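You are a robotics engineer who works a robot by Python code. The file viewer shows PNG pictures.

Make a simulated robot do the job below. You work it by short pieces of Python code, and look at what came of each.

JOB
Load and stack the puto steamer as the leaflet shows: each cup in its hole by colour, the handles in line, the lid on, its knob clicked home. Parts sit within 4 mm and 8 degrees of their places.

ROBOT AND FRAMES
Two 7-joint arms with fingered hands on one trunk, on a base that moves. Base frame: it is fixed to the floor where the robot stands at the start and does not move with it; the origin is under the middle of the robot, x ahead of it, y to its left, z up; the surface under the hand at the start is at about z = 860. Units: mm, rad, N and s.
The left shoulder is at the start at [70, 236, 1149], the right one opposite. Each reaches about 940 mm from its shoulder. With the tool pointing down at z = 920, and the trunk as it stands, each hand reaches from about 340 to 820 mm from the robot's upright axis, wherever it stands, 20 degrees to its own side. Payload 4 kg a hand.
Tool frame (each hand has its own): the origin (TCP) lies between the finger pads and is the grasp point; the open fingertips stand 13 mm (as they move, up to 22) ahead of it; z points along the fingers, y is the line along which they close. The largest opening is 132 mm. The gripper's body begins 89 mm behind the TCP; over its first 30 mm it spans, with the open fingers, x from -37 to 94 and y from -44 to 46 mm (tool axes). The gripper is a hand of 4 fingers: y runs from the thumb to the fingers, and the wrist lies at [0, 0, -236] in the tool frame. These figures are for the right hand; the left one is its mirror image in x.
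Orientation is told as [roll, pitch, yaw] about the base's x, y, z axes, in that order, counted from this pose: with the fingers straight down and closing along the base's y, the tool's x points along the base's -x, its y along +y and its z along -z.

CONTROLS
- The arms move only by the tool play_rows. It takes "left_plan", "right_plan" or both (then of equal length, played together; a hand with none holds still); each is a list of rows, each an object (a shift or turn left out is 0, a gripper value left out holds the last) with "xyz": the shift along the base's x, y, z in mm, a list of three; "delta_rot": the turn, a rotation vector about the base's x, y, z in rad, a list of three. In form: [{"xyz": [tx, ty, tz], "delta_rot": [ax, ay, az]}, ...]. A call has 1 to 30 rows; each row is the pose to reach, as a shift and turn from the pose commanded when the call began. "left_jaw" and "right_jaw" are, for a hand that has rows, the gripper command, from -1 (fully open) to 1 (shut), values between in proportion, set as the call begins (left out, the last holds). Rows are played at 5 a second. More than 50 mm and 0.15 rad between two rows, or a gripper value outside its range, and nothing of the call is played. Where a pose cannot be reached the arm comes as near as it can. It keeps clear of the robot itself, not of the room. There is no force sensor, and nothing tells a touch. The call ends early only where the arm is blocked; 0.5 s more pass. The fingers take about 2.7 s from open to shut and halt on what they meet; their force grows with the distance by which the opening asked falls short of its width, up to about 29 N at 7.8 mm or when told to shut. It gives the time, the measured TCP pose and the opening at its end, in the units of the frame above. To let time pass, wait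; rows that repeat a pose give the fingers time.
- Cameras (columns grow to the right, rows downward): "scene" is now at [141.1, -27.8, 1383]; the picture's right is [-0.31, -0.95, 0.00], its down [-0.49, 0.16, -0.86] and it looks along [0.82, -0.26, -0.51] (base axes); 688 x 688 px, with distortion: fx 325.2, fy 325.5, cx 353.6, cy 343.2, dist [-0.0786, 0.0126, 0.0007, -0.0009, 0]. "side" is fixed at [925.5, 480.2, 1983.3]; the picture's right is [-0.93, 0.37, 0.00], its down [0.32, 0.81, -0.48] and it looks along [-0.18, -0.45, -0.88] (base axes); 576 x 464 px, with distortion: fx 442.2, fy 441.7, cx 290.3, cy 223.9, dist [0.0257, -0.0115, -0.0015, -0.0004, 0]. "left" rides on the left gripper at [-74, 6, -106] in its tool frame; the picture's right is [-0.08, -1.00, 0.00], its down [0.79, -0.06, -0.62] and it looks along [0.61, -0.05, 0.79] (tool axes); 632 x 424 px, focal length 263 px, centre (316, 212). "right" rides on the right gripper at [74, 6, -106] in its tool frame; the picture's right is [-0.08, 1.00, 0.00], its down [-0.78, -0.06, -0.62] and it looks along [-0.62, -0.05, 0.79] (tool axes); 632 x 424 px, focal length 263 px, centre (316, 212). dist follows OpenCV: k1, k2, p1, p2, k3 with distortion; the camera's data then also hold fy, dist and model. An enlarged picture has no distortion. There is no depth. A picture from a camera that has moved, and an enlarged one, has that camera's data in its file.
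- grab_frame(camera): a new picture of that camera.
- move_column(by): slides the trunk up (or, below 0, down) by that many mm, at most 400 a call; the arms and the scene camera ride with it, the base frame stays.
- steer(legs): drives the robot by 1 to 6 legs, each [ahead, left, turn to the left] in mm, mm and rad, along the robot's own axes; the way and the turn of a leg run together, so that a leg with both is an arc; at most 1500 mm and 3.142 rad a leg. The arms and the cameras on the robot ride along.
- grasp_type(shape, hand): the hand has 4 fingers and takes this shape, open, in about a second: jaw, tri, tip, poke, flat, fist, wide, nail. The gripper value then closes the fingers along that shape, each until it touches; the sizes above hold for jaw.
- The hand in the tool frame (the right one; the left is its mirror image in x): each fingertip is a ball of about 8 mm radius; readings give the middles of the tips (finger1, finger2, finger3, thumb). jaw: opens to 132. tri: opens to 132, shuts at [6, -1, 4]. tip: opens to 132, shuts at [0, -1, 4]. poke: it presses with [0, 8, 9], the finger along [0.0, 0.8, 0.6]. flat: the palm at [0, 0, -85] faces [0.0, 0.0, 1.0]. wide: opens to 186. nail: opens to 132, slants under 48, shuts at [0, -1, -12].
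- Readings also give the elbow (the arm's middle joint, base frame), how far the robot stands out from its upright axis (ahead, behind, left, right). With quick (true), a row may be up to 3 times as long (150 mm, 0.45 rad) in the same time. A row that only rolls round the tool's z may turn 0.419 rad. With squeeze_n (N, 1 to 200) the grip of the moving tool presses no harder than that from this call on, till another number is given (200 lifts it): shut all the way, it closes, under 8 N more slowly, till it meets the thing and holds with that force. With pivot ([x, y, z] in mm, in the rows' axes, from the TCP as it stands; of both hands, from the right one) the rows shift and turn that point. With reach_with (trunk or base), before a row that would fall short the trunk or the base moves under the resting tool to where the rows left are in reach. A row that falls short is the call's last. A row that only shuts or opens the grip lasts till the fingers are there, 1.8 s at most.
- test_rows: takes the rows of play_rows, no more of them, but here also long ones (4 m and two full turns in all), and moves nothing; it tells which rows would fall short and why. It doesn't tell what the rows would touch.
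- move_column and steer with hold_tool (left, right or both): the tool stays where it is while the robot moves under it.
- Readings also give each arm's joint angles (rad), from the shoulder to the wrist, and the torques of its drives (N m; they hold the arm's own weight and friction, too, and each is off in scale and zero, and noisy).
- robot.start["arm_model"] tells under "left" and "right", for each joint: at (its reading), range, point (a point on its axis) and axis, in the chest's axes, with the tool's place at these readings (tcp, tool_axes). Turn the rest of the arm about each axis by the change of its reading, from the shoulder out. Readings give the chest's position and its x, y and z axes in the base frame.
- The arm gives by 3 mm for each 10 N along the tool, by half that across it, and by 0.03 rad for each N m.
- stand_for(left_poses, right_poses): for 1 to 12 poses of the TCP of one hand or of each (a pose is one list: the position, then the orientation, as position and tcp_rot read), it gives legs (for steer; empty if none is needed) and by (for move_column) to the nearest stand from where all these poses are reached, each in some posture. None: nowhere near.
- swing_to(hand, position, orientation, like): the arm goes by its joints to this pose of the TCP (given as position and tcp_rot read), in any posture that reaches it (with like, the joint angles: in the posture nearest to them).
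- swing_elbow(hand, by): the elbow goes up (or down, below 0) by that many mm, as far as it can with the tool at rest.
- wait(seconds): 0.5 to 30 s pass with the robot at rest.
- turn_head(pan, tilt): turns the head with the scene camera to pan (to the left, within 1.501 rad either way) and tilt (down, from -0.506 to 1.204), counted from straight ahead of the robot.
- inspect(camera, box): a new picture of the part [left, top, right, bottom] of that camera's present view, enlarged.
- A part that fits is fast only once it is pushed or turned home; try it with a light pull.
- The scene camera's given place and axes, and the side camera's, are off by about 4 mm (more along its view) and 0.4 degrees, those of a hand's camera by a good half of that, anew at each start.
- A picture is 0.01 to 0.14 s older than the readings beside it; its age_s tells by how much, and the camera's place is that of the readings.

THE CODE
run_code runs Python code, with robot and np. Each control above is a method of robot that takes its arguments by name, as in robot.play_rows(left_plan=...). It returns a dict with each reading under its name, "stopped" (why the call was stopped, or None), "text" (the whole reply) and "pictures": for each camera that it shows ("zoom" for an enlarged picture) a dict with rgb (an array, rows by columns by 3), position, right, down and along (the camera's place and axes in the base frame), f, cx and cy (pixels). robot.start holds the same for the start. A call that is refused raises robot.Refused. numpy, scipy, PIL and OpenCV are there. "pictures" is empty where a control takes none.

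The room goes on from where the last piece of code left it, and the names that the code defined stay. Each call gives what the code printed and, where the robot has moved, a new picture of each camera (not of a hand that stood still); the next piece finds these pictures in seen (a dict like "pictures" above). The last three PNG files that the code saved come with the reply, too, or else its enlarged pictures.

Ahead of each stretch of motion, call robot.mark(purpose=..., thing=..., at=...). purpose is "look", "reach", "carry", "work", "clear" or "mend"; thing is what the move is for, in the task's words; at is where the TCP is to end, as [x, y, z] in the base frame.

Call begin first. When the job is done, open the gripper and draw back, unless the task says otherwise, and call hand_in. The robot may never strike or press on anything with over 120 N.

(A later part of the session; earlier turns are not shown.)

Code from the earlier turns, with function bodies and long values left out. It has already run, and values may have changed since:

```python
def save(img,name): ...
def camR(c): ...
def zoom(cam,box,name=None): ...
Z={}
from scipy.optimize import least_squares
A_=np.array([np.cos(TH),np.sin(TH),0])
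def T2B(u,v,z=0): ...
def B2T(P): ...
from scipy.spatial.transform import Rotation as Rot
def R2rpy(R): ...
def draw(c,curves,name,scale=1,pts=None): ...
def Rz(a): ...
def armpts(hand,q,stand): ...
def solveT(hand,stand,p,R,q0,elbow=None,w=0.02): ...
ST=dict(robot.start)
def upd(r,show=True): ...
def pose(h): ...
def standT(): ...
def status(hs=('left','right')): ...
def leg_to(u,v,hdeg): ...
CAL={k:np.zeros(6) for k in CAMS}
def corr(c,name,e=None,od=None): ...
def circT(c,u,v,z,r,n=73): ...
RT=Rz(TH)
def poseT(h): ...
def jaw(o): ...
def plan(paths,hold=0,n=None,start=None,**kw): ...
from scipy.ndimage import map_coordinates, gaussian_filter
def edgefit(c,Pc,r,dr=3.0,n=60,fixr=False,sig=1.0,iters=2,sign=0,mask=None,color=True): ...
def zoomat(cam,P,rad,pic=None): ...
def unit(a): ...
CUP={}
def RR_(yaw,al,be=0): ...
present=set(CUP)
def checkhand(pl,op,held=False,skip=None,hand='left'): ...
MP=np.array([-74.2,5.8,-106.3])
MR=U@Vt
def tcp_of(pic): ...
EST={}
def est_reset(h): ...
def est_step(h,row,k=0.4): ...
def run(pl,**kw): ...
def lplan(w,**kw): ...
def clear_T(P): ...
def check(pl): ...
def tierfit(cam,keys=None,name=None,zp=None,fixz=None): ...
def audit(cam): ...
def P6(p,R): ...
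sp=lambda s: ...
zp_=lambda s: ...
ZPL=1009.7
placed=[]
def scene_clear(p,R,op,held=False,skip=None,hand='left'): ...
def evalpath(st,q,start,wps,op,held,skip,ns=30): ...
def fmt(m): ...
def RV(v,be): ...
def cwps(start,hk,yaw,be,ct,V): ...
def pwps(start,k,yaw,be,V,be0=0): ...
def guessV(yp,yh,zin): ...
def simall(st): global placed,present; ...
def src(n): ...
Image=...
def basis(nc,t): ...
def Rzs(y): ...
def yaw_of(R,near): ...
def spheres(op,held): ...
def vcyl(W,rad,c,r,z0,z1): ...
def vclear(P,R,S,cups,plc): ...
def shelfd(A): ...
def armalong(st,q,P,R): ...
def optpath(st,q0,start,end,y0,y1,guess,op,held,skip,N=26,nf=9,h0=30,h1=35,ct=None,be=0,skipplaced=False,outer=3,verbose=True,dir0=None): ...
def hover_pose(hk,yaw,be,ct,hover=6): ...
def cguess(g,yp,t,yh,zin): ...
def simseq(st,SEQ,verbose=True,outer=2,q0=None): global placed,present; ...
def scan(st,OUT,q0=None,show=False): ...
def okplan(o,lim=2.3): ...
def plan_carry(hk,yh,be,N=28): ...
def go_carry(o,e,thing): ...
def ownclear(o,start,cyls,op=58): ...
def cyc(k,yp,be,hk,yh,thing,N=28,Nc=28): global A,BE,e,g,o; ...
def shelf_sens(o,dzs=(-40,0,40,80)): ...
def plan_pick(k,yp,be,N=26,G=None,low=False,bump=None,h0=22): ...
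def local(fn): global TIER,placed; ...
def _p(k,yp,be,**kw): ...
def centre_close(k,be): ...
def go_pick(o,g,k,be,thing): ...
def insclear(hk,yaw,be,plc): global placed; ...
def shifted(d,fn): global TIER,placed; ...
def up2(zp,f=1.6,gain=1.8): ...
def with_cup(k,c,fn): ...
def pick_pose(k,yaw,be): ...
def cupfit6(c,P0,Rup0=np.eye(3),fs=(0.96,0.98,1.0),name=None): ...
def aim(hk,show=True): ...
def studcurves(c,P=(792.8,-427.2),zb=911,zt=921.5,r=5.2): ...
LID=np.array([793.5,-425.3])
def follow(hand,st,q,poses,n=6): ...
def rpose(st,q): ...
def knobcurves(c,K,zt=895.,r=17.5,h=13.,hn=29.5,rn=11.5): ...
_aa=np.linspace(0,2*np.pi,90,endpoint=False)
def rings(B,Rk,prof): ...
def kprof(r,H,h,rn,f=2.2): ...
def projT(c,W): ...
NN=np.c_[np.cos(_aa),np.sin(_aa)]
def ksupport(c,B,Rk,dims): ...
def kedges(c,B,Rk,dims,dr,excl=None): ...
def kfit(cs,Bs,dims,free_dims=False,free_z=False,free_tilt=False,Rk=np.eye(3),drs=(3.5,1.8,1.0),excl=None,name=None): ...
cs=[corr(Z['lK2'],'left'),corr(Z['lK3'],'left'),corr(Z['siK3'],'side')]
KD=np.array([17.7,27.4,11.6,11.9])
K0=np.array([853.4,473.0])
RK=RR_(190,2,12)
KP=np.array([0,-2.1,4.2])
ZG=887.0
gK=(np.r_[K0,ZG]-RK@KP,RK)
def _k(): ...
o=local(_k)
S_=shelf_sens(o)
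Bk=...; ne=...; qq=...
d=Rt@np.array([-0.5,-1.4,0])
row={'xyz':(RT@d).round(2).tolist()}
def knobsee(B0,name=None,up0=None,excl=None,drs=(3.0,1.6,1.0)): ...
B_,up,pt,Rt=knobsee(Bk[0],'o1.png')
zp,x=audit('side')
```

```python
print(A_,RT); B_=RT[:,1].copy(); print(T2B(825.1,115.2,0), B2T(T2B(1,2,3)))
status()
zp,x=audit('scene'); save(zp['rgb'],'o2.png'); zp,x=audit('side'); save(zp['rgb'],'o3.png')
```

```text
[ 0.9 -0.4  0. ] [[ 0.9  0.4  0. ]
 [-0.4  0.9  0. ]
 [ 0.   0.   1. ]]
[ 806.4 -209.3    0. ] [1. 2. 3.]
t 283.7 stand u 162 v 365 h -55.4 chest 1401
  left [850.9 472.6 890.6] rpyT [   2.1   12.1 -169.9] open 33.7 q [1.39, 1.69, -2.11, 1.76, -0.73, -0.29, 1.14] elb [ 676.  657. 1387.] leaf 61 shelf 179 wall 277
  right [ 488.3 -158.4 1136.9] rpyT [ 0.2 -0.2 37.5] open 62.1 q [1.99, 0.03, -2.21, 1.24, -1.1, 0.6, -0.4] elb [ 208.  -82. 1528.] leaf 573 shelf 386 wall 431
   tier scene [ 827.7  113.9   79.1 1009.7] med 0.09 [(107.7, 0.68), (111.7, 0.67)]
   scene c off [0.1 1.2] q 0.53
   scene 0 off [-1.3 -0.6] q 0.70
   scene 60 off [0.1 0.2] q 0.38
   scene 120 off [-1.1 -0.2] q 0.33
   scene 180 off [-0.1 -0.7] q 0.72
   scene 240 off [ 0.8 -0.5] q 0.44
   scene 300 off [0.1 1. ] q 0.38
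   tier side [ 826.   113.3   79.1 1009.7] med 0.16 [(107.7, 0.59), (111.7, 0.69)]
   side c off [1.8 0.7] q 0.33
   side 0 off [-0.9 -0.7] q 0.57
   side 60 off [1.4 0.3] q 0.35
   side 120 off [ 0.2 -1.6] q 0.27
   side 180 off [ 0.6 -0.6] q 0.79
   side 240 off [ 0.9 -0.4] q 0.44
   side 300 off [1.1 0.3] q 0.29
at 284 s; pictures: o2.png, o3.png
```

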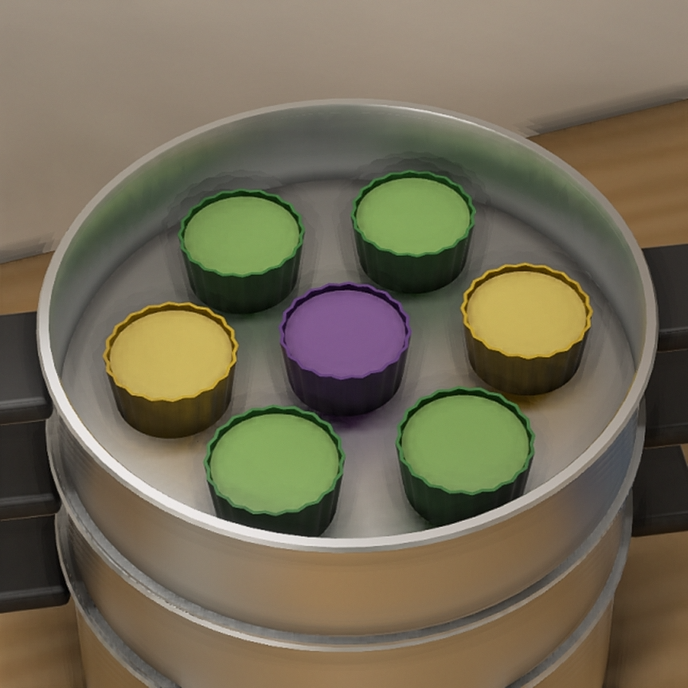

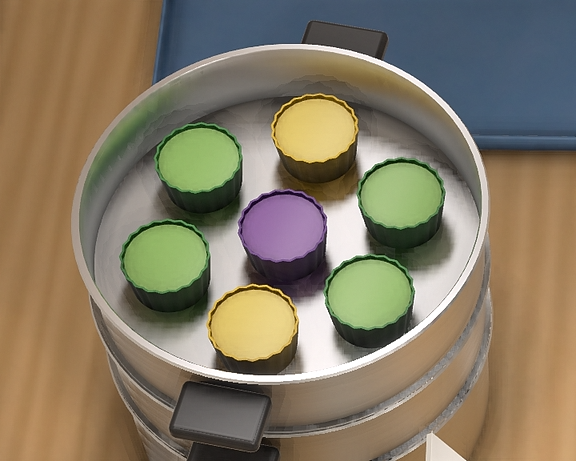

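```python
zl=zoom('scene',[120,470,230,580],'o1.png'); zl=zoom('scene',[200,440,310,590],'o2.png')
present.discard('K'); PARK=(np.array([888,405,972.]),RR_(192,2,12))
pl=lplan([(EST['left'][0]+[0,0,40],EST['left'][1],22),PARK],v0=7,v1=8,acc=9); checkhand(pl,34,held='k'); print(check(pl)); print(scene_clear(*PARK,34,'k'))
q=np.array(ST['left_joint angles']); qr=np.array(ST['right_joint angles']); s0=standT()
for p,R in pl['poses']['left']: q,ep,er=solveT('left',s0,p,R,q)
leg=leg_to(165,62,5); print(leg); sts=[s0]; u,v,h=s0[:3]
for i in range(20):
    d=Rz(h+leg[2]/40)@np.array([leg[0],leg[1],0])/20; u+=d[0]; v+=d[1]; h+=leg[2]/20; sts.append((u,v,h,s0[3]))
for s_ in sts[::2]:
    q,ep,er=solveT('left',s_,p,R,q); Al=armpts('left',q,s_); Ar=armpts('right',qr,s_); tr=rpose(s_,qr)[0]
    print(np.round([s_[0],s_[1],np.degrees(s_[2]),s_[3]]),q.round(2).tolist(),'err %.1f'%ep,'L leaf %.0f shelf %.0f'%(clear_T(Al)[0].min()-45,shelfd(Al).min()),'R shelf %.0f'%shelfd(Ar).min(),'R tcp',tr.round(0),'gap %.0f'%np.linalg.norm(Al[:,None]-Ar[None],axis=2).min())
```

```text
hand {'tray cups': 99.0, 'leaf': 20.5, 'wall': 141.2, 'rim': 74.8, 'handle': 46.1, 'placed': 99.0}
  sim left leaf 64 shelf 128 wall 239 err 0 q end [1.52, 1.6, -1.92, 1.71, -1.08, -0.24, 1.27]
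  rows 6 every row is in reach
True
{'tray cups': 99, 'leaf': np.float64(31.735769954666267), 'wall': np.float64(141.2131147724309), 'rim': np.float64(74.8390967009329), 'handle': np.float64(46.09919400320572), 'placed': 99}
[138.64191842173167, -286.21928464952373, 1.0545673809009923]
[ 162.  365.  -55. 1401.] [1.52, 1.6, -1.92, 1.71, -1.08, -0.24, 1.27] err 0.0 L leaf 78 shelf 85 R shelf 349 R tcp [ 480. -158. 1141.] gap 471
[ 147.  337.  -49. 1401.] [1.52, 1.47, -1.91, 1.61, -1.07, -0.2, 1.21] err 0.0 L leaf 78 shelf 89 R shelf 310 R tcp [ 519. -150. 1141.] gap 471
[ 136.  307.  -43. 1401.] [1.52, 1.34, -1.91, 1.51, -1.06, -0.17, 1.14] err 0.0 L leaf 78 shelf 92 R shelf 272 R tcp [ 557. -138. 1141.] gap 471
[ 128.  276.  -37. 1401.] [1.52, 1.21, -1.91, 1.41, -1.06, -0.13, 1.07] err 0.0 L leaf 78 shelf 96 R shelf 236 R tcp [ 594. -122. 1141.] gap 471
[ 124.  245.  -31. 1401.] [1.52, 1.08, -1.91, 1.31, -1.05, -0.08, 1.0] err 0.0 L leaf 78 shelf 97 R shelf 202 R tcp [ 628. -103. 1141.] gap 471
[ 122.  213.  -25. 1401.] [1.51, 0.95, -1.92, 1.2, -1.04, -0.04, 0.93] err 0.0 L leaf 78 shelf 99 R shelf 170 R tcp [ 661.  -79. 1141.] gap 471
[ 124.  182.  -19. 1401.] [1.51, 0.82, -1.92, 1.09, -1.03, 0.01, 0.86] err 0.0 L leaf 78 shelf 100 R shelf 141 R tcp [ 691.  -53. 1141.] gap 471
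[ 130.  150.  -13. 1401.] [1.5, 0.69, -1.94, 0.97, -1.03, 0.06, 0.79] err 0.0 L leaf 78 shelf 102 R shelf 115 R tcp [ 718.  -23. 1141.] gap 445
[ 138.  120.   -7. 1401.] [1.5, 0.55, -1.95, 0.84, -1.02, 0.12, 0.71] err 0.0 L leaf 78 shelf 103 R shelf 92 R tcp [ 741.    9. 1141.] gap 405
[ 150.   90.   -1. 1401.] [1.49, 0.41, -1.99, 0.7, -1.02, 0.19, 0.64] err 0.0 L leaf 78 shelf 105 R shelf 73 R tcp [ 761.   44. 1141.] gap 363
[ 165.   62.    5. 1401.] [1.47, 0.25, -2.04, 0.53, -1.01, 0.29, 0.56] err 0.0 L leaf 78 shelf 107 R shelf 58 R tcp [ 778.   80. 1141.] gap 317
at 284 s; pictures: scene, side, o1.png, o2.png
```

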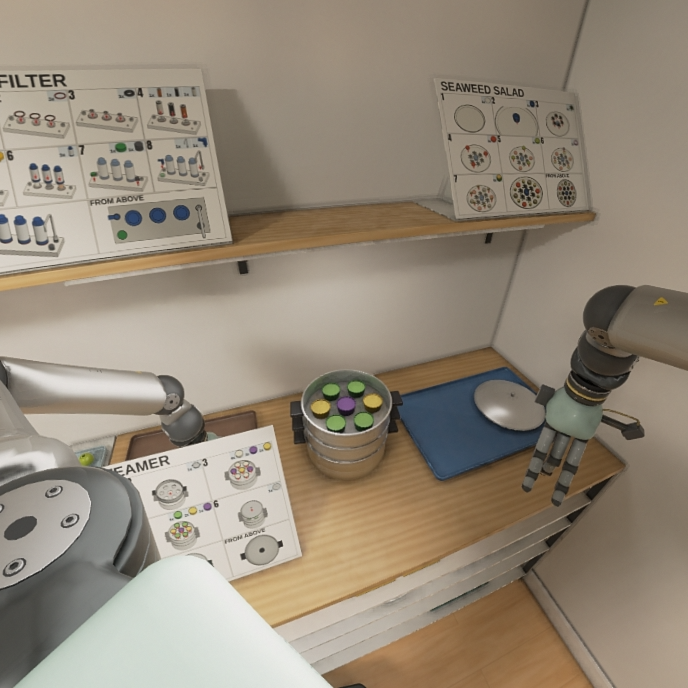

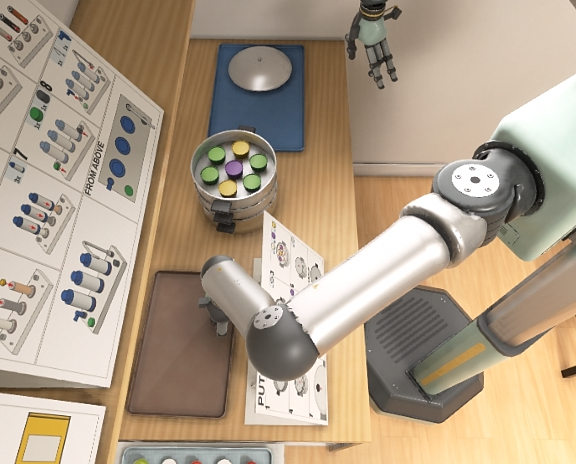

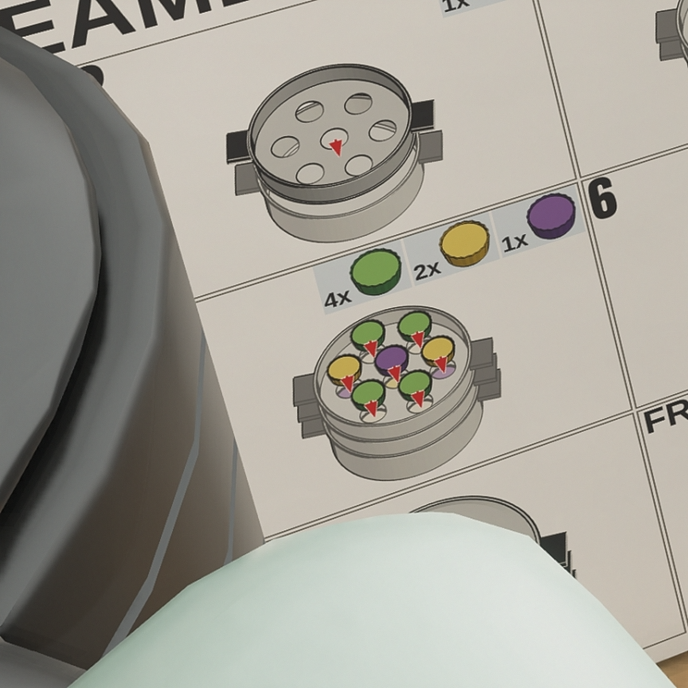

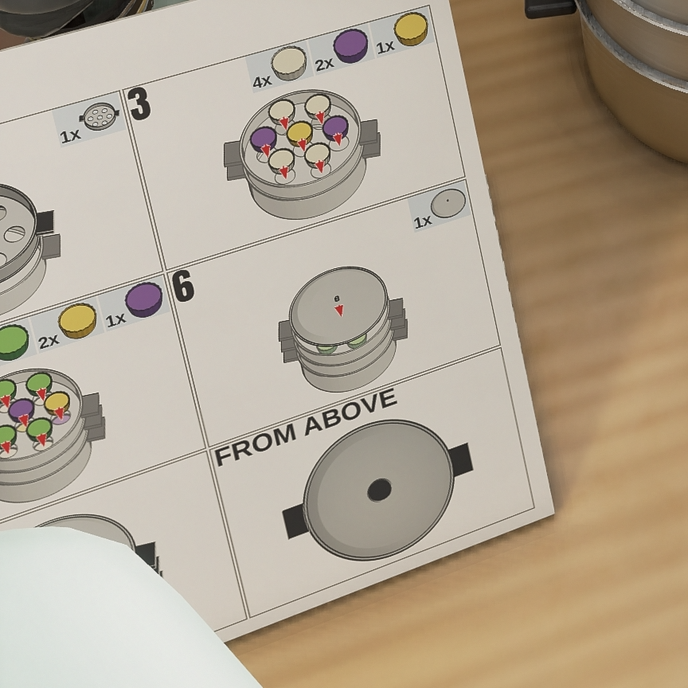

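```python
PARK=(np.array([885,394,978.]),RR_(192,2,12))
pl=lplan([(EST['left'][0]+[0,0,42],EST['left'][1],22),PARK],v0=5,v1=7,acc=8); m=checkhand(pl,34,held='k')
if check(pl) and min(m.values())>15:
    robot.mark(purpose='carry',thing='knob',at=T2B(*PARK[0]).round().tolist())
    r=run(pl,left_jaw=jaw(23),squeeze_n=30); status(('left',)); print(r['stopped'],ST['left_fingertips'])
    p_,R__=poseT('left'); kb,kup,pt,Rt=knobsee(p_+R__@np.array([-4.2,-2.6,24.3]),'o1.png')
```

```text
hand {'tray cups': 99.0, 'leaf': 20.3, 'wall': 144.2, 'rim': 63.5, 'handle': 34.7, 'placed': 89.3}
  sim left leaf 64 shelf 125 wall 241 err 0 q end [1.53, 1.58, -1.91, 1.72, -1.11, -0.25, 1.3]
  rows 7 every row is in reach
t 285.6 stand u 162 v 365 h -55.4 chest 1401
  left [884.8 393.4 978.5] rpyT [   1.7   12.  -167.8] open 30.5 q [1.48, 1.6, -1.85, 1.76, -1.12, -0.26, 1.32] elb [ 698.  625. 1390.] leaf 123 shelf 124 wall 243
None [[-22.6, 78.9, 4.2], [0.1, 21.5, 4.0], [22.8, 81.7, 1.8], [0.2, -24.7, 2.9]]
  knob foot [886.2 397.  954. ] up [0.031, 0.001, 1.0] q 0.90 [82] in tool [-3.2 -2.5 25.2] [0.239, 0.034, -0.971]
at 286 s; pictures: scene, left, side, o1.png
```

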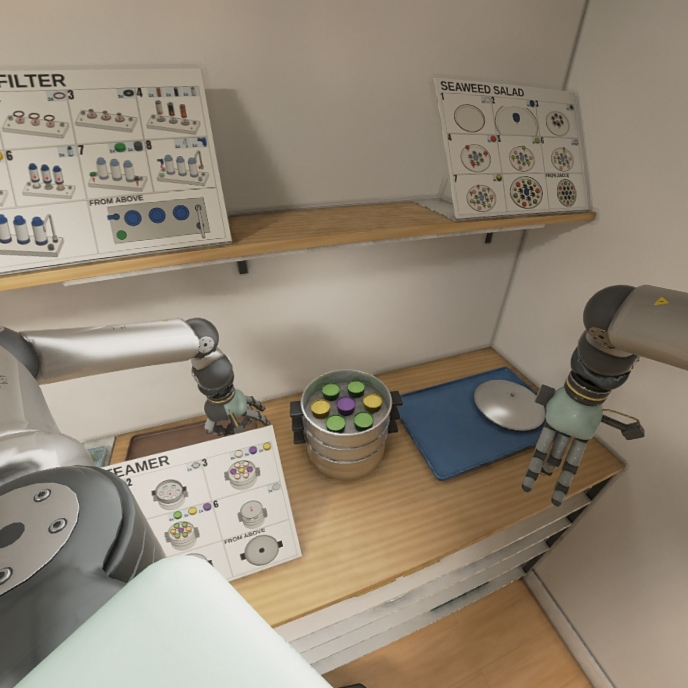

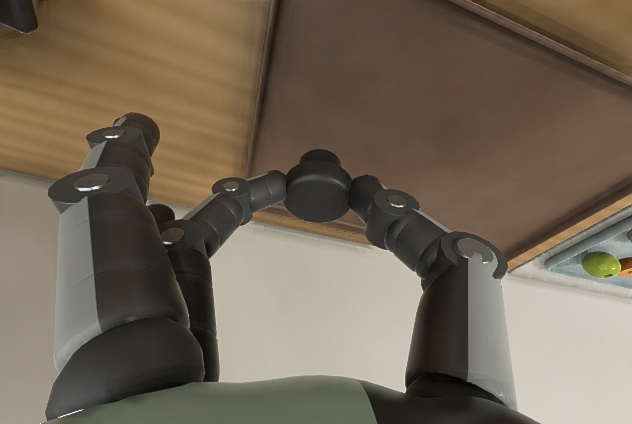

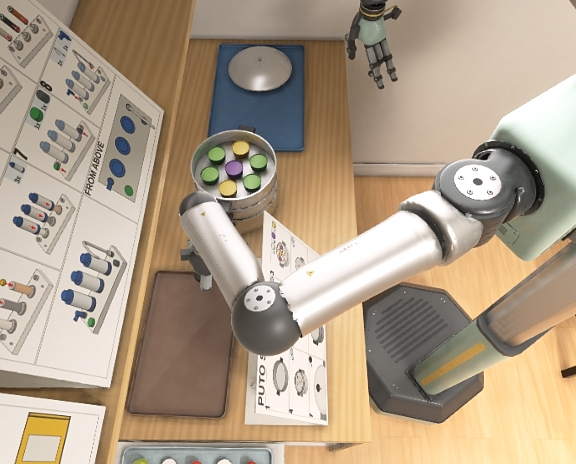

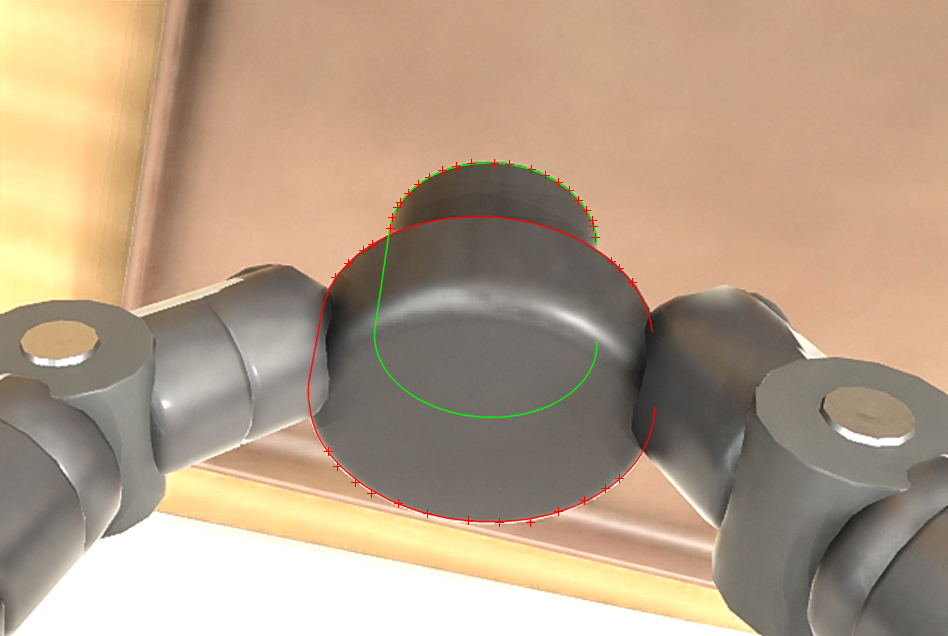

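```python
KT=Rt.T@(kb-pt)
robot.mark(purpose='reach',thing='lid',at=T2B(*LID,924).round().tolist())
leg=leg_to(165,66,4); r=upd(robot.steer(legs=[leg],hold_tool='left')); print(r['stopped'])
if not r['stopped']:
    r=upd(robot.turn_head(pan=-0.3,tilt=0.72))
status(); est_reset('left'); est_reset('right'); print(ST['left_fingertips'])
p_,R__=poseT('left'); kb,kup,pt,Rt=knobsee(p_+R__@KT)
```

```text
None
t 296.0 stand u 178 v 71 h 5.0 chest 1406
  left [886.5 412.3 978.3] rpyT [   2.1   12.  -166.2] open 30.5 q [1.51, 0.38, -1.96, 0.79, -1.03, 0.15, 0.65] elb [ 547.  448. 1372.] leaf 125 shelf 140 wall 244
  right [ 793.    94.8 1137.8] rpyT [ 0.1 -0.2 98. ] open 62.1 q [1.99, 0.04, -2.2, 1.25, -1.1, 0.59, -0.4] elb [ 591. -111. 1531.] leaf 321 shelf 89 wall 287
[[-22.6, 78.9, 4.2], [0.1, 21.5, 4.0], [22.8, 79.2, 3.6], [0.2, -24.7, 2.9]]
  knob foot [888.5 416.  952.7] up [0.03, 0.011, 0.999] q 0.90 [82] in tool [-3.1 -2.5 25.4] [0.24, 0.034, -0.97]
at 296 s; pictures: scene, right, left, side, 751_zoom.png
```

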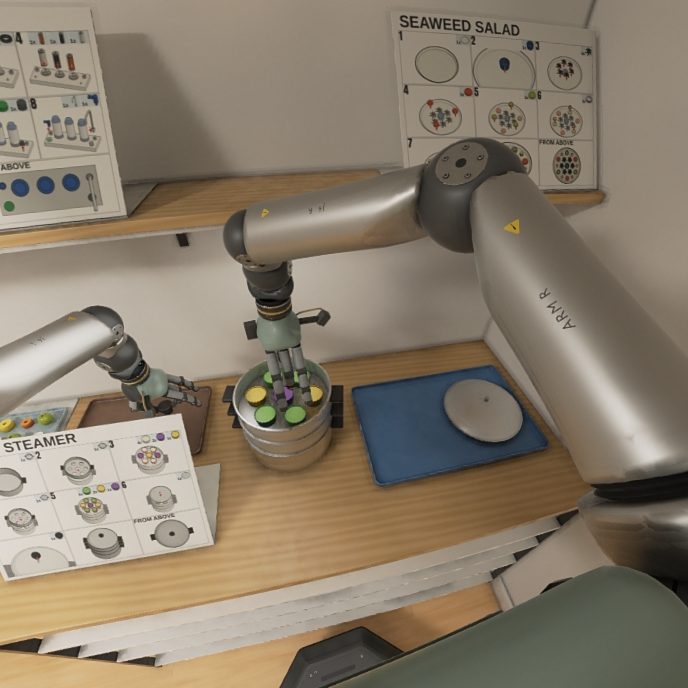

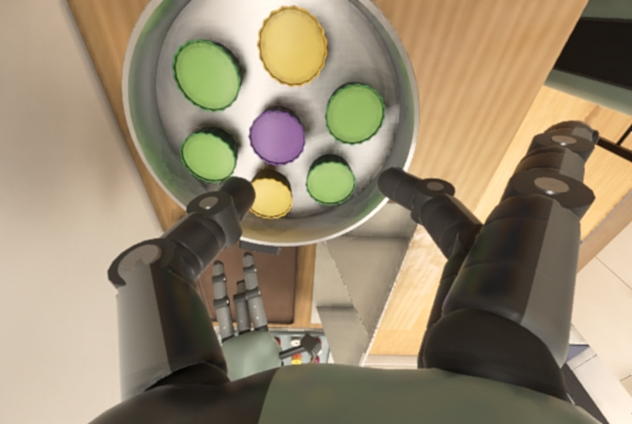

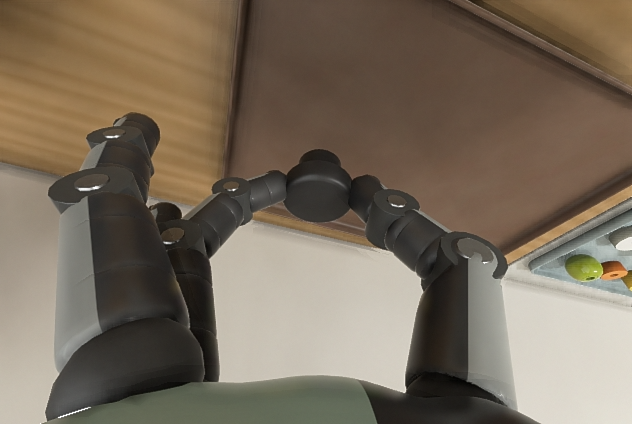

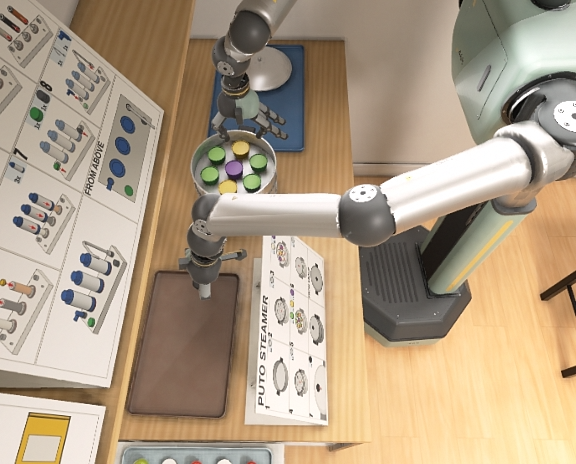

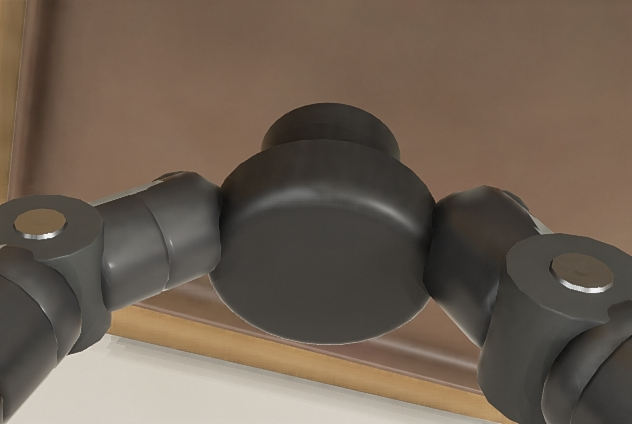

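```python
picr=robot.grab_frame(camera='right')['pictures']['right']; Z['r_tier']=picr
xr=tierfit('right',keys=[],zp=picr,name='o1.png'); print(tcp_of(picr) if False else '', poseT('right')[0])
xr2=tierfit('right',keys=[],zp=picr,fixz=ZPL)
xs=tierfit('scene',keys=[],fixz=ZPL)
zl=zoomat('scene',T2B(*LID,890),135); c=corr(zl,'scene'); Pc,r_,q,rms,pts=edgefit(c,T2B(*LID,878),110.8,dr=5,sig=0.8,n=120); print(B2T(Pc),r_,q)
draw(c,[circT(c,*B2T(Pc),r_),circT(c,*B2T(Pc)[:2],911,4.5),circT(c,*B2T(Pc)[:2],922,2.9)],'o2.png',scale=1.5)
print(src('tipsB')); print(CAL); print(ST['right_fingertips'],ST['right_shape'])
```

```text
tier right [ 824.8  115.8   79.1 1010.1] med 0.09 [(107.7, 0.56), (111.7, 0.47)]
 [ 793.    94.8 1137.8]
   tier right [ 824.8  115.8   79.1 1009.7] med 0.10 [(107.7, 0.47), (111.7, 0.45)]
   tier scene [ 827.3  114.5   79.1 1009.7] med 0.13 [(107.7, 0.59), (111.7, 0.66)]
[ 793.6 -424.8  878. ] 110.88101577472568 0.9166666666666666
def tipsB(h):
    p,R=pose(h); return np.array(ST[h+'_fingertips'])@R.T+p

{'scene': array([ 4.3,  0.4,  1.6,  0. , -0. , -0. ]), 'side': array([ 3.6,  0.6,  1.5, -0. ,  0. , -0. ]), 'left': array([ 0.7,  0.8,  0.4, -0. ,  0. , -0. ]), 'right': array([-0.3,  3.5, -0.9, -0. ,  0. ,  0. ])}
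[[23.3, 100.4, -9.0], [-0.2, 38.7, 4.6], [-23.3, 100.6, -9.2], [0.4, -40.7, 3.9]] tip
at 296 s; pictures: o1.png, o2.png
```

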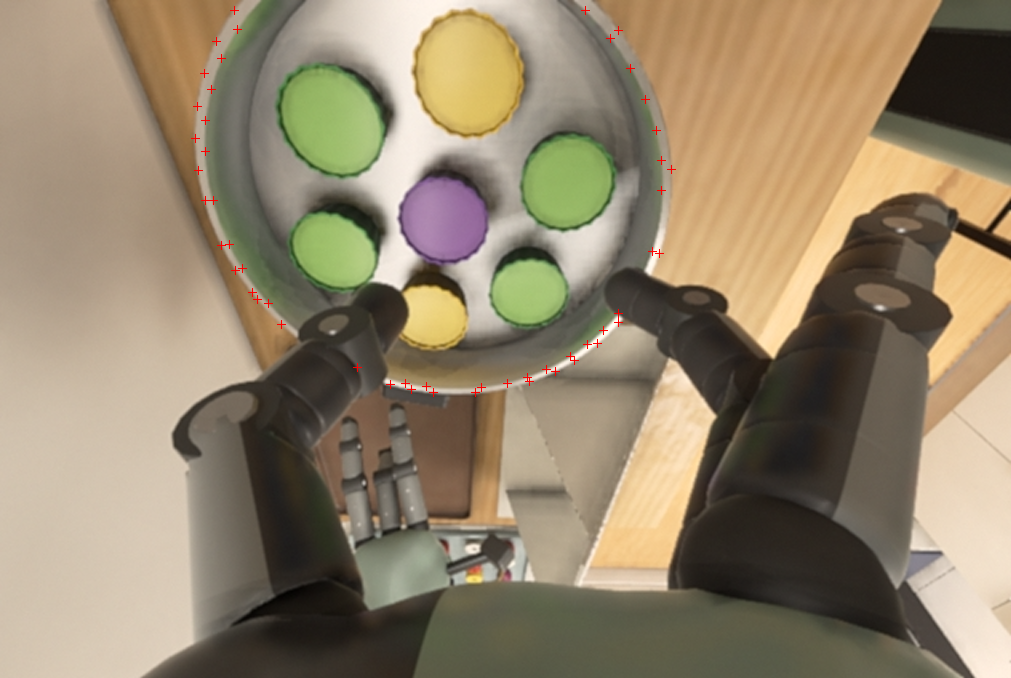

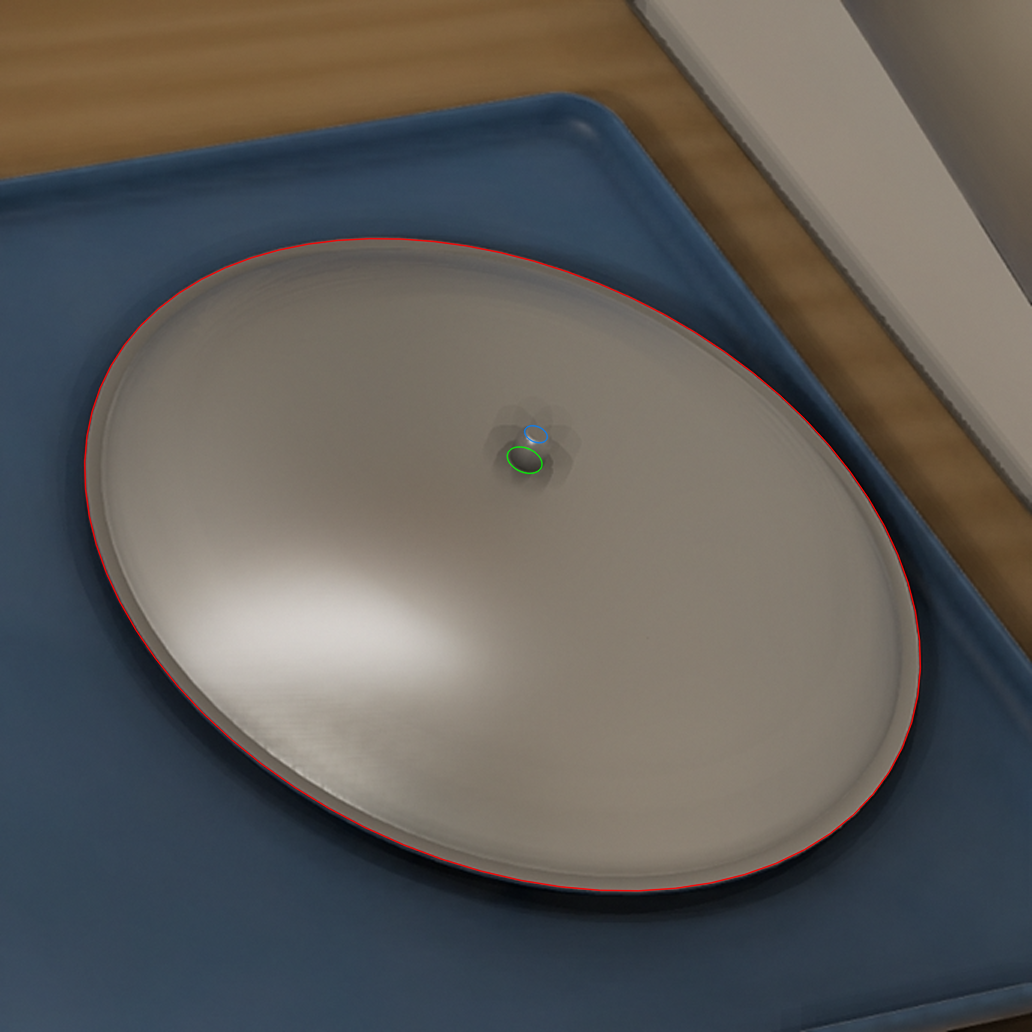

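```python
LID=np.array([793.4,-424.8]); RLID=RR_(90,0,0); hv=np.r_[LID,931.]-RLID@np.array([0,-0.5,0])
pl=plan({'right':[([790,-110,1112],None,90),([hv[0],hv[1],985],RLID,45),(hv,RLID)]},start=EST,v0=10,v1=4,acc=9)
m=checkhand(pl,50,hand='right'); ok=check(pl)
if ok and m['rim']>20 and m['handle']>20:
    robot.mark(purpose='reach',thing='lid',at=T2B(*LID,923).round().tolist())
    r=run(pl,right_jaw=jaw(27)); status(); print(r['stopped'],ST['right_fingertips'],ST['left_opening'])
    pr_=r['pictures']['right']; pB,RB=pose('right'); Rc_=camR(pr_).T; U_,_,Vt_=np.linalg.svd(Rc_); MRr=RB.T@(U_@Vt_); MPr=RB.T@(np.array(pr_['position'])-pB); print(MRr,MPr,MR,MP)
```

```text
hand {'tray cups': 99.0, 'leaf': 188.1, 'wall': 213.6, 'rim': 63.1, 'handle': 70.5, 'placed': 81.9}
  sim right leaf 327 shelf 89 wall 163 err 0 q end [1.63, 0.77, -2.55, 0.96, -0.75, 0.52, -1.09]
  rows 17 every row is in reach
t 300.5 stand u 178 v 71 h 5.0 chest 1402
  left [885.4 411.9 979.3] rpyT [   2.1   12.  -166.2] open 30.5 q [1.51, 0.38, -1.96, 0.8, -1.03, 0.15, 0.66] elb [ 548.  444. 1370.] leaf 124 shelf 141 wall 244
  right [ 794.3 -423.   932.7] rpyT [ 0.2 -0.2 90. ] open 27.4 q [1.52, 0.87, -2.16, 0.92, -1.02, 0.34, -1.32] elb [ 533. -381. 1371.] leaf 699 shelf 192 wall 164
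None [[23.1, 104.0, -12.4], [-0.1, 21.3, 4.5], [-23.7, 100.9, -11.7], [0.9, -22.7, 3.8]] 30.5
Traceback (most recent call last):
  File "code149", line 8, in <module>
    pr_=r['pictures']['right']; pB,RB=pose('right'); Rc_=camR(pr_).T; U_,_,Vt_=np.linalg.svd(Rc_); MRr=RB.T@(U_@Vt_); MPr=RB.T@(np.array(pr_['position'])-pB); print(MRr,MPr,MR,MP)
        ~~~~~~~~~~~~~^^^^^^^^^
KeyError: 'right'
at 301 s; pictures: scene, right, side
```

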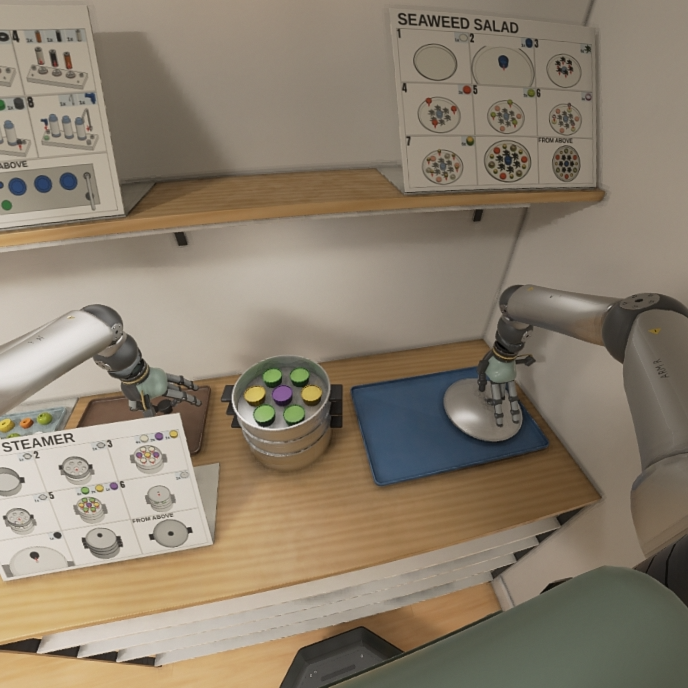

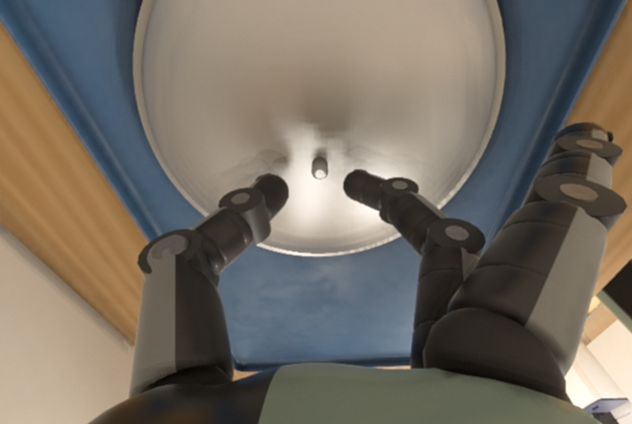

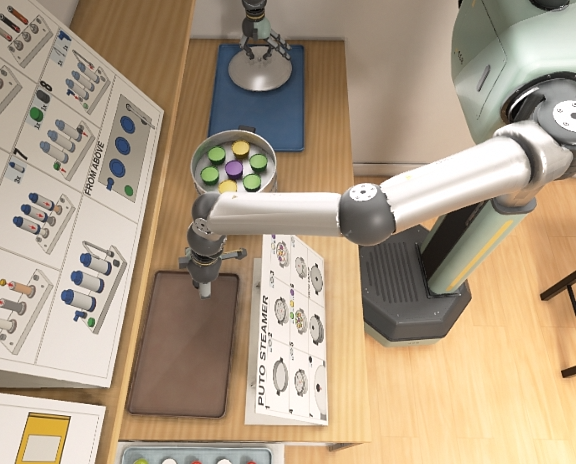

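```python
print(MR,MP,robot.start['pictures'].keys())
def tcp_r(pic):
    S_=np.diag([-1.,1,1]); MRr=S_@MR@S_; Rc=camR(pic).T; U,_,Vt=np.linalg.svd(Rc); R=(U@Vt)@MRr.T
    return B2T(np.array(pic['position'])-R@(S_@MP)),RT.T@R
zr=zoomat('right',T2B(*LID,920),28); zs=zoomat('scene',T2B(*LID,922),38); zi=zoomat('side',T2B(*LID,922),38)
pt,Rt=tcp_r(zr); print(pt,R2rpy(Rt) if False else Rt.round(3),poseT('right')[0])
tips=np.array(ST['right_fingertips'])[[1,3]]*[0,1,1]
def ballc(c,P,r):
    uv=projT(c,P[None])[0]; o_=B2T(c['position']); a=(P-o_)/np.linalg.norm(P-o_); e1=np.cross(a,[0,0,1.]); e1/=np.linalg.norm(e1); e2=np.cross(a,e1); t=np.linspace(0,2*np.pi,60)
    return projT(c,P+r*(np.outer(np.cos(t),e1)+np.outer(np.sin(t),e2)))
for z_,cam,nm in ((zr,'right','o1.png'),(zs,'scene','o2.png'),(zi,'side','o3.png')):
    c=dict(corr(z_,cam)); c['rgb']=np.clip(c['rgb']*1.3,0,255).astype(np.uint8)
    draw(c,[ballc(c,pt+Rt@tips[0],8),ballc(c,pt+Rt@tips[1],9.5),circT(c,*LID,910.7,4.5),circT(c,*LID,921.7,2.9)],nm,scale=1.6)
```

```text
[[-0.1  0.8  0.6]
 [-1.  -0.1 -0. ]
 [ 0.  -0.6  0.8]] [ -74.2    5.8 -106.3] dict_keys(['scene', 'right', 'left', 'side'])
[ 793.9 -422.4  931.5] [[ 0. -1. -0.]
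 [-1. -0.  0.]
 [-0.  0. -1.]] [ 794.3 -423.   932.7]
at 301 s; pictures: o1.png, o2.png, o3.png
```

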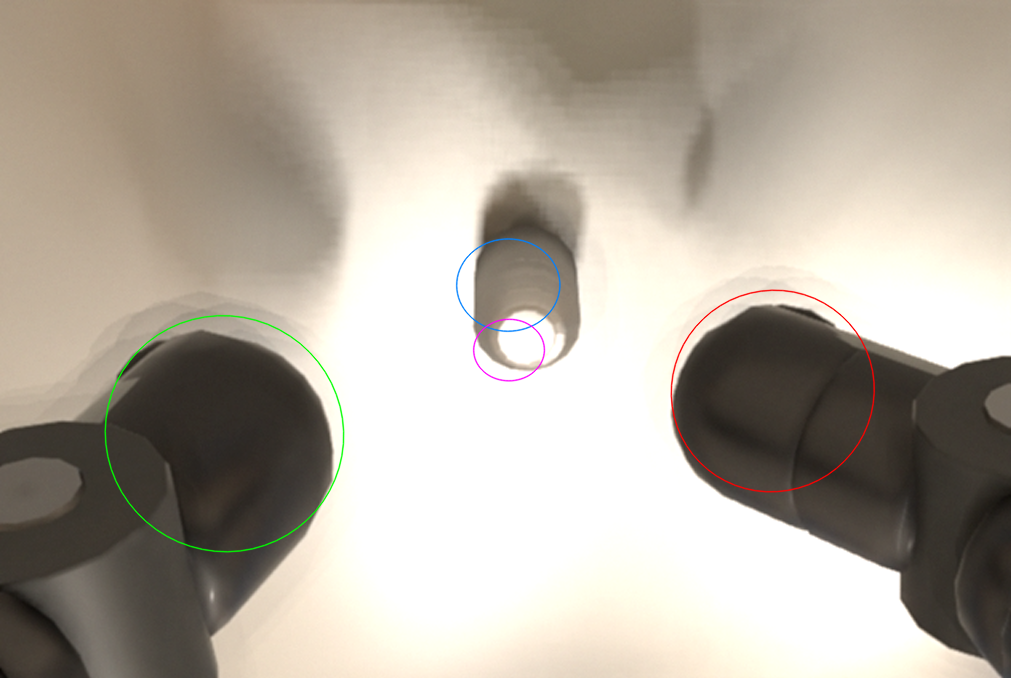

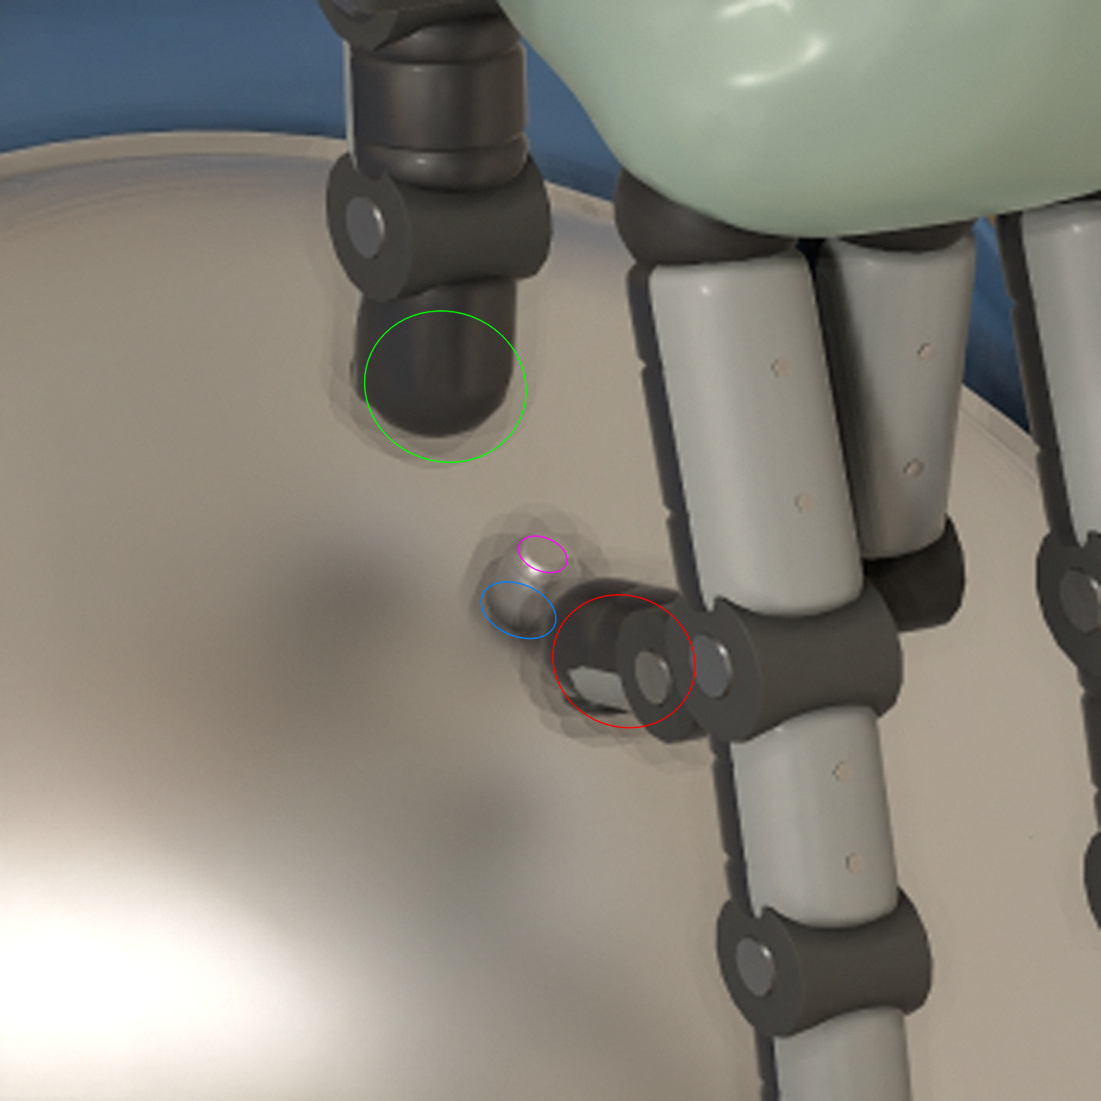

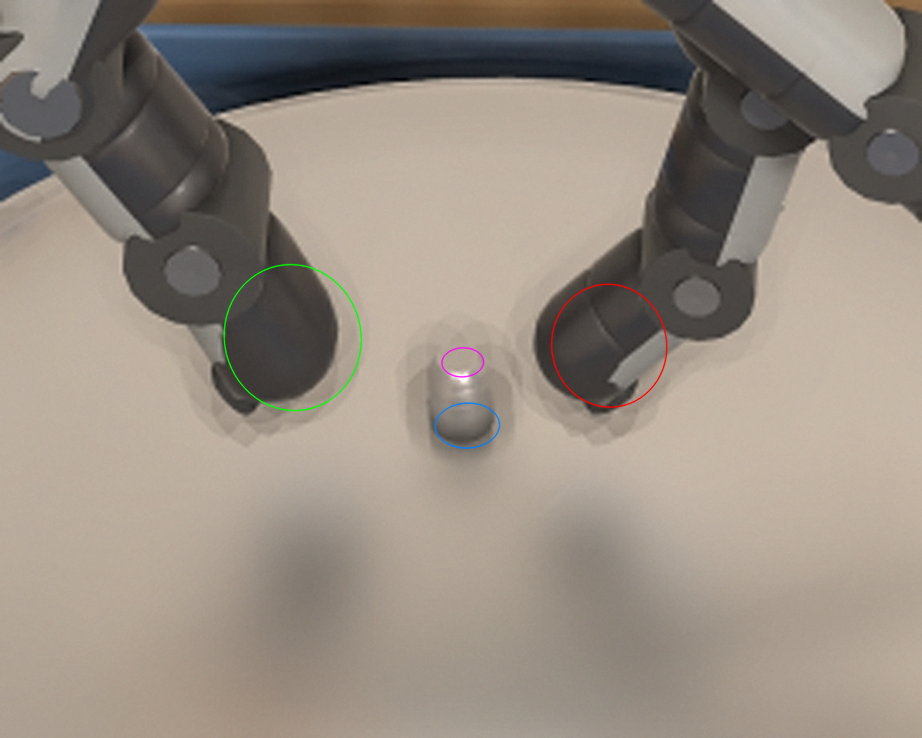

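```python
obs={'right':(zr,[(771,404),(226,442),(526,339),(526,271)]),'side':(zi,[(591,340),(275,339),(461,364),(463,421)]),'scene':(zs,[(616,643),(436,364),(541,551),(519,607)])}
def res(x):
    r=[]; F=pt+Rt@np.array([0,x[3]-0.7,4.8]); T_=pt+Rt@np.array([x[5],-x[3]-0.7,x[4]]); Sb=x[:3]; St=Sb+[0,0,x[6]]
    for cam,(z_,o_) in obs.items():
        c=corr(z_,cam); uv=projT(c,np.array([F,T_,St,Sb])); e=(uv-((np.array(o_)+0.5)/1.6-0.5))/(c['f']/((T2B(*Sb)-c['position'])@c['along'])); r+=list((e-e.mean(0)).ravel())
    return np.r_[r,(x[4]-3.4)*0.5,x[5]*0.7]
s=least_squares(res,np.r_[LID,911,22,3.5,0,11]); print(s.x,np.abs(s.fun).max(),'stud base in tool',Rt.T@(s.x[:3]-pt))
zw=robot.grab_frame(camera='right')['pictures']['right']; c=corr(zw,'right')
for z in (877,878,879):
    Pc,r_,q,rms,pts=edgefit(c,T2B(*LID,z),110.9,dr=4,sig=0.7,n=120); print(z,B2T(Pc),round(r_,2),q,Rt.T@(B2T(Pc)+[0,0,32.7]-tcp_r(zw)[0]))
```

```text
[ 791.7 -425.8  909.    22.1    4.3   -0.1   10.6] 0.545026539614884 stud base in tool [ 3.4  2.2 22.4]
877 [ 792.  -425.8  877. ] 111.18 0.5416666666666666 [ 3.4  1.9 21.8]
878 [ 792.  -426.2  878. ] 110.5 0.55 [ 3.8  1.9 20.8]
879 [ 791.9 -426.6  879. ] 109.82 0.5166666666666667 [ 4.2  1.9 19.8]
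at 301 s; pictures: none, as the robot has not moved
```

```python
d=Rt@np.array([3.4,2.4,0]); rows=[{'xyz':(RT@np.array([d[0]*f,d[1]*f,z])).round(2).tolist()} for f,z in ((0.7,-2.5),(1,-6),(1,-8.4),(1,-9.4))]
tq0=np.array(ST['right_joint torques'])
r=upd(robot.play_rows(right_plan=rows)); est_step('right',rows[-1]); status(('right',)); print(ST['right_fingertips'],np.array(ST['right_joint torques'])-tq0)
zr=zoomat('right',T2B(792,-426,917),22); zi=zoomat('side',T2B(792,-426,917),30); save(zr['rgb'],'o1.png'); Image.fromarray(zi['rgb']).resize((1152,928),Image.BICUBIC).save('o2.png')
zw=robot.grab_frame(camera='right')['pictures']['right']; c=corr(zw,'right'); pt,Rt=tcp_r(zw)
for z in (877,878):
    Pc,r_,q,rms,pts=edgefit(c,T2B(792,-426,z),110.9,dr=4,sig=0.7,n=120); print(z,B2T(Pc),round(r_,2),q,Rt.T@(B2T(Pc)+[0,0,32.7]-pt))
```

```text
t 301.4 stand u 178 v 71 h 5.0 chest 1402
  right [ 789.8 -427.2  922.7] rpyT [ 0.2 -0.2 90. ] open 27.5 q [1.5, 0.86, -2.16, 0.9, -1.0, 0.35, -1.33] elb [ 533. -380. 1366.] leaf 699 shelf 200 wall 161
[[23.1, 104.0, -12.4], [0.6, 22.2, 4.9], [-23.7, 100.9, -11.7], [0.9, -22.7, 3.8]] [-2.5 -0.9 -0.4  0.3  0.4  0.   0. ]
877 [ 790.  -425.7  877. ] 111.05 0.5666666666666667 [-0.5 -0.9 12.8]
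878 [ 790.  -426.1  878. ] 110.33 0.5666666666666667 [-0.  -0.9 11.8]
at 301 s; pictures: scene, right, side, o1.png, o2.png
```

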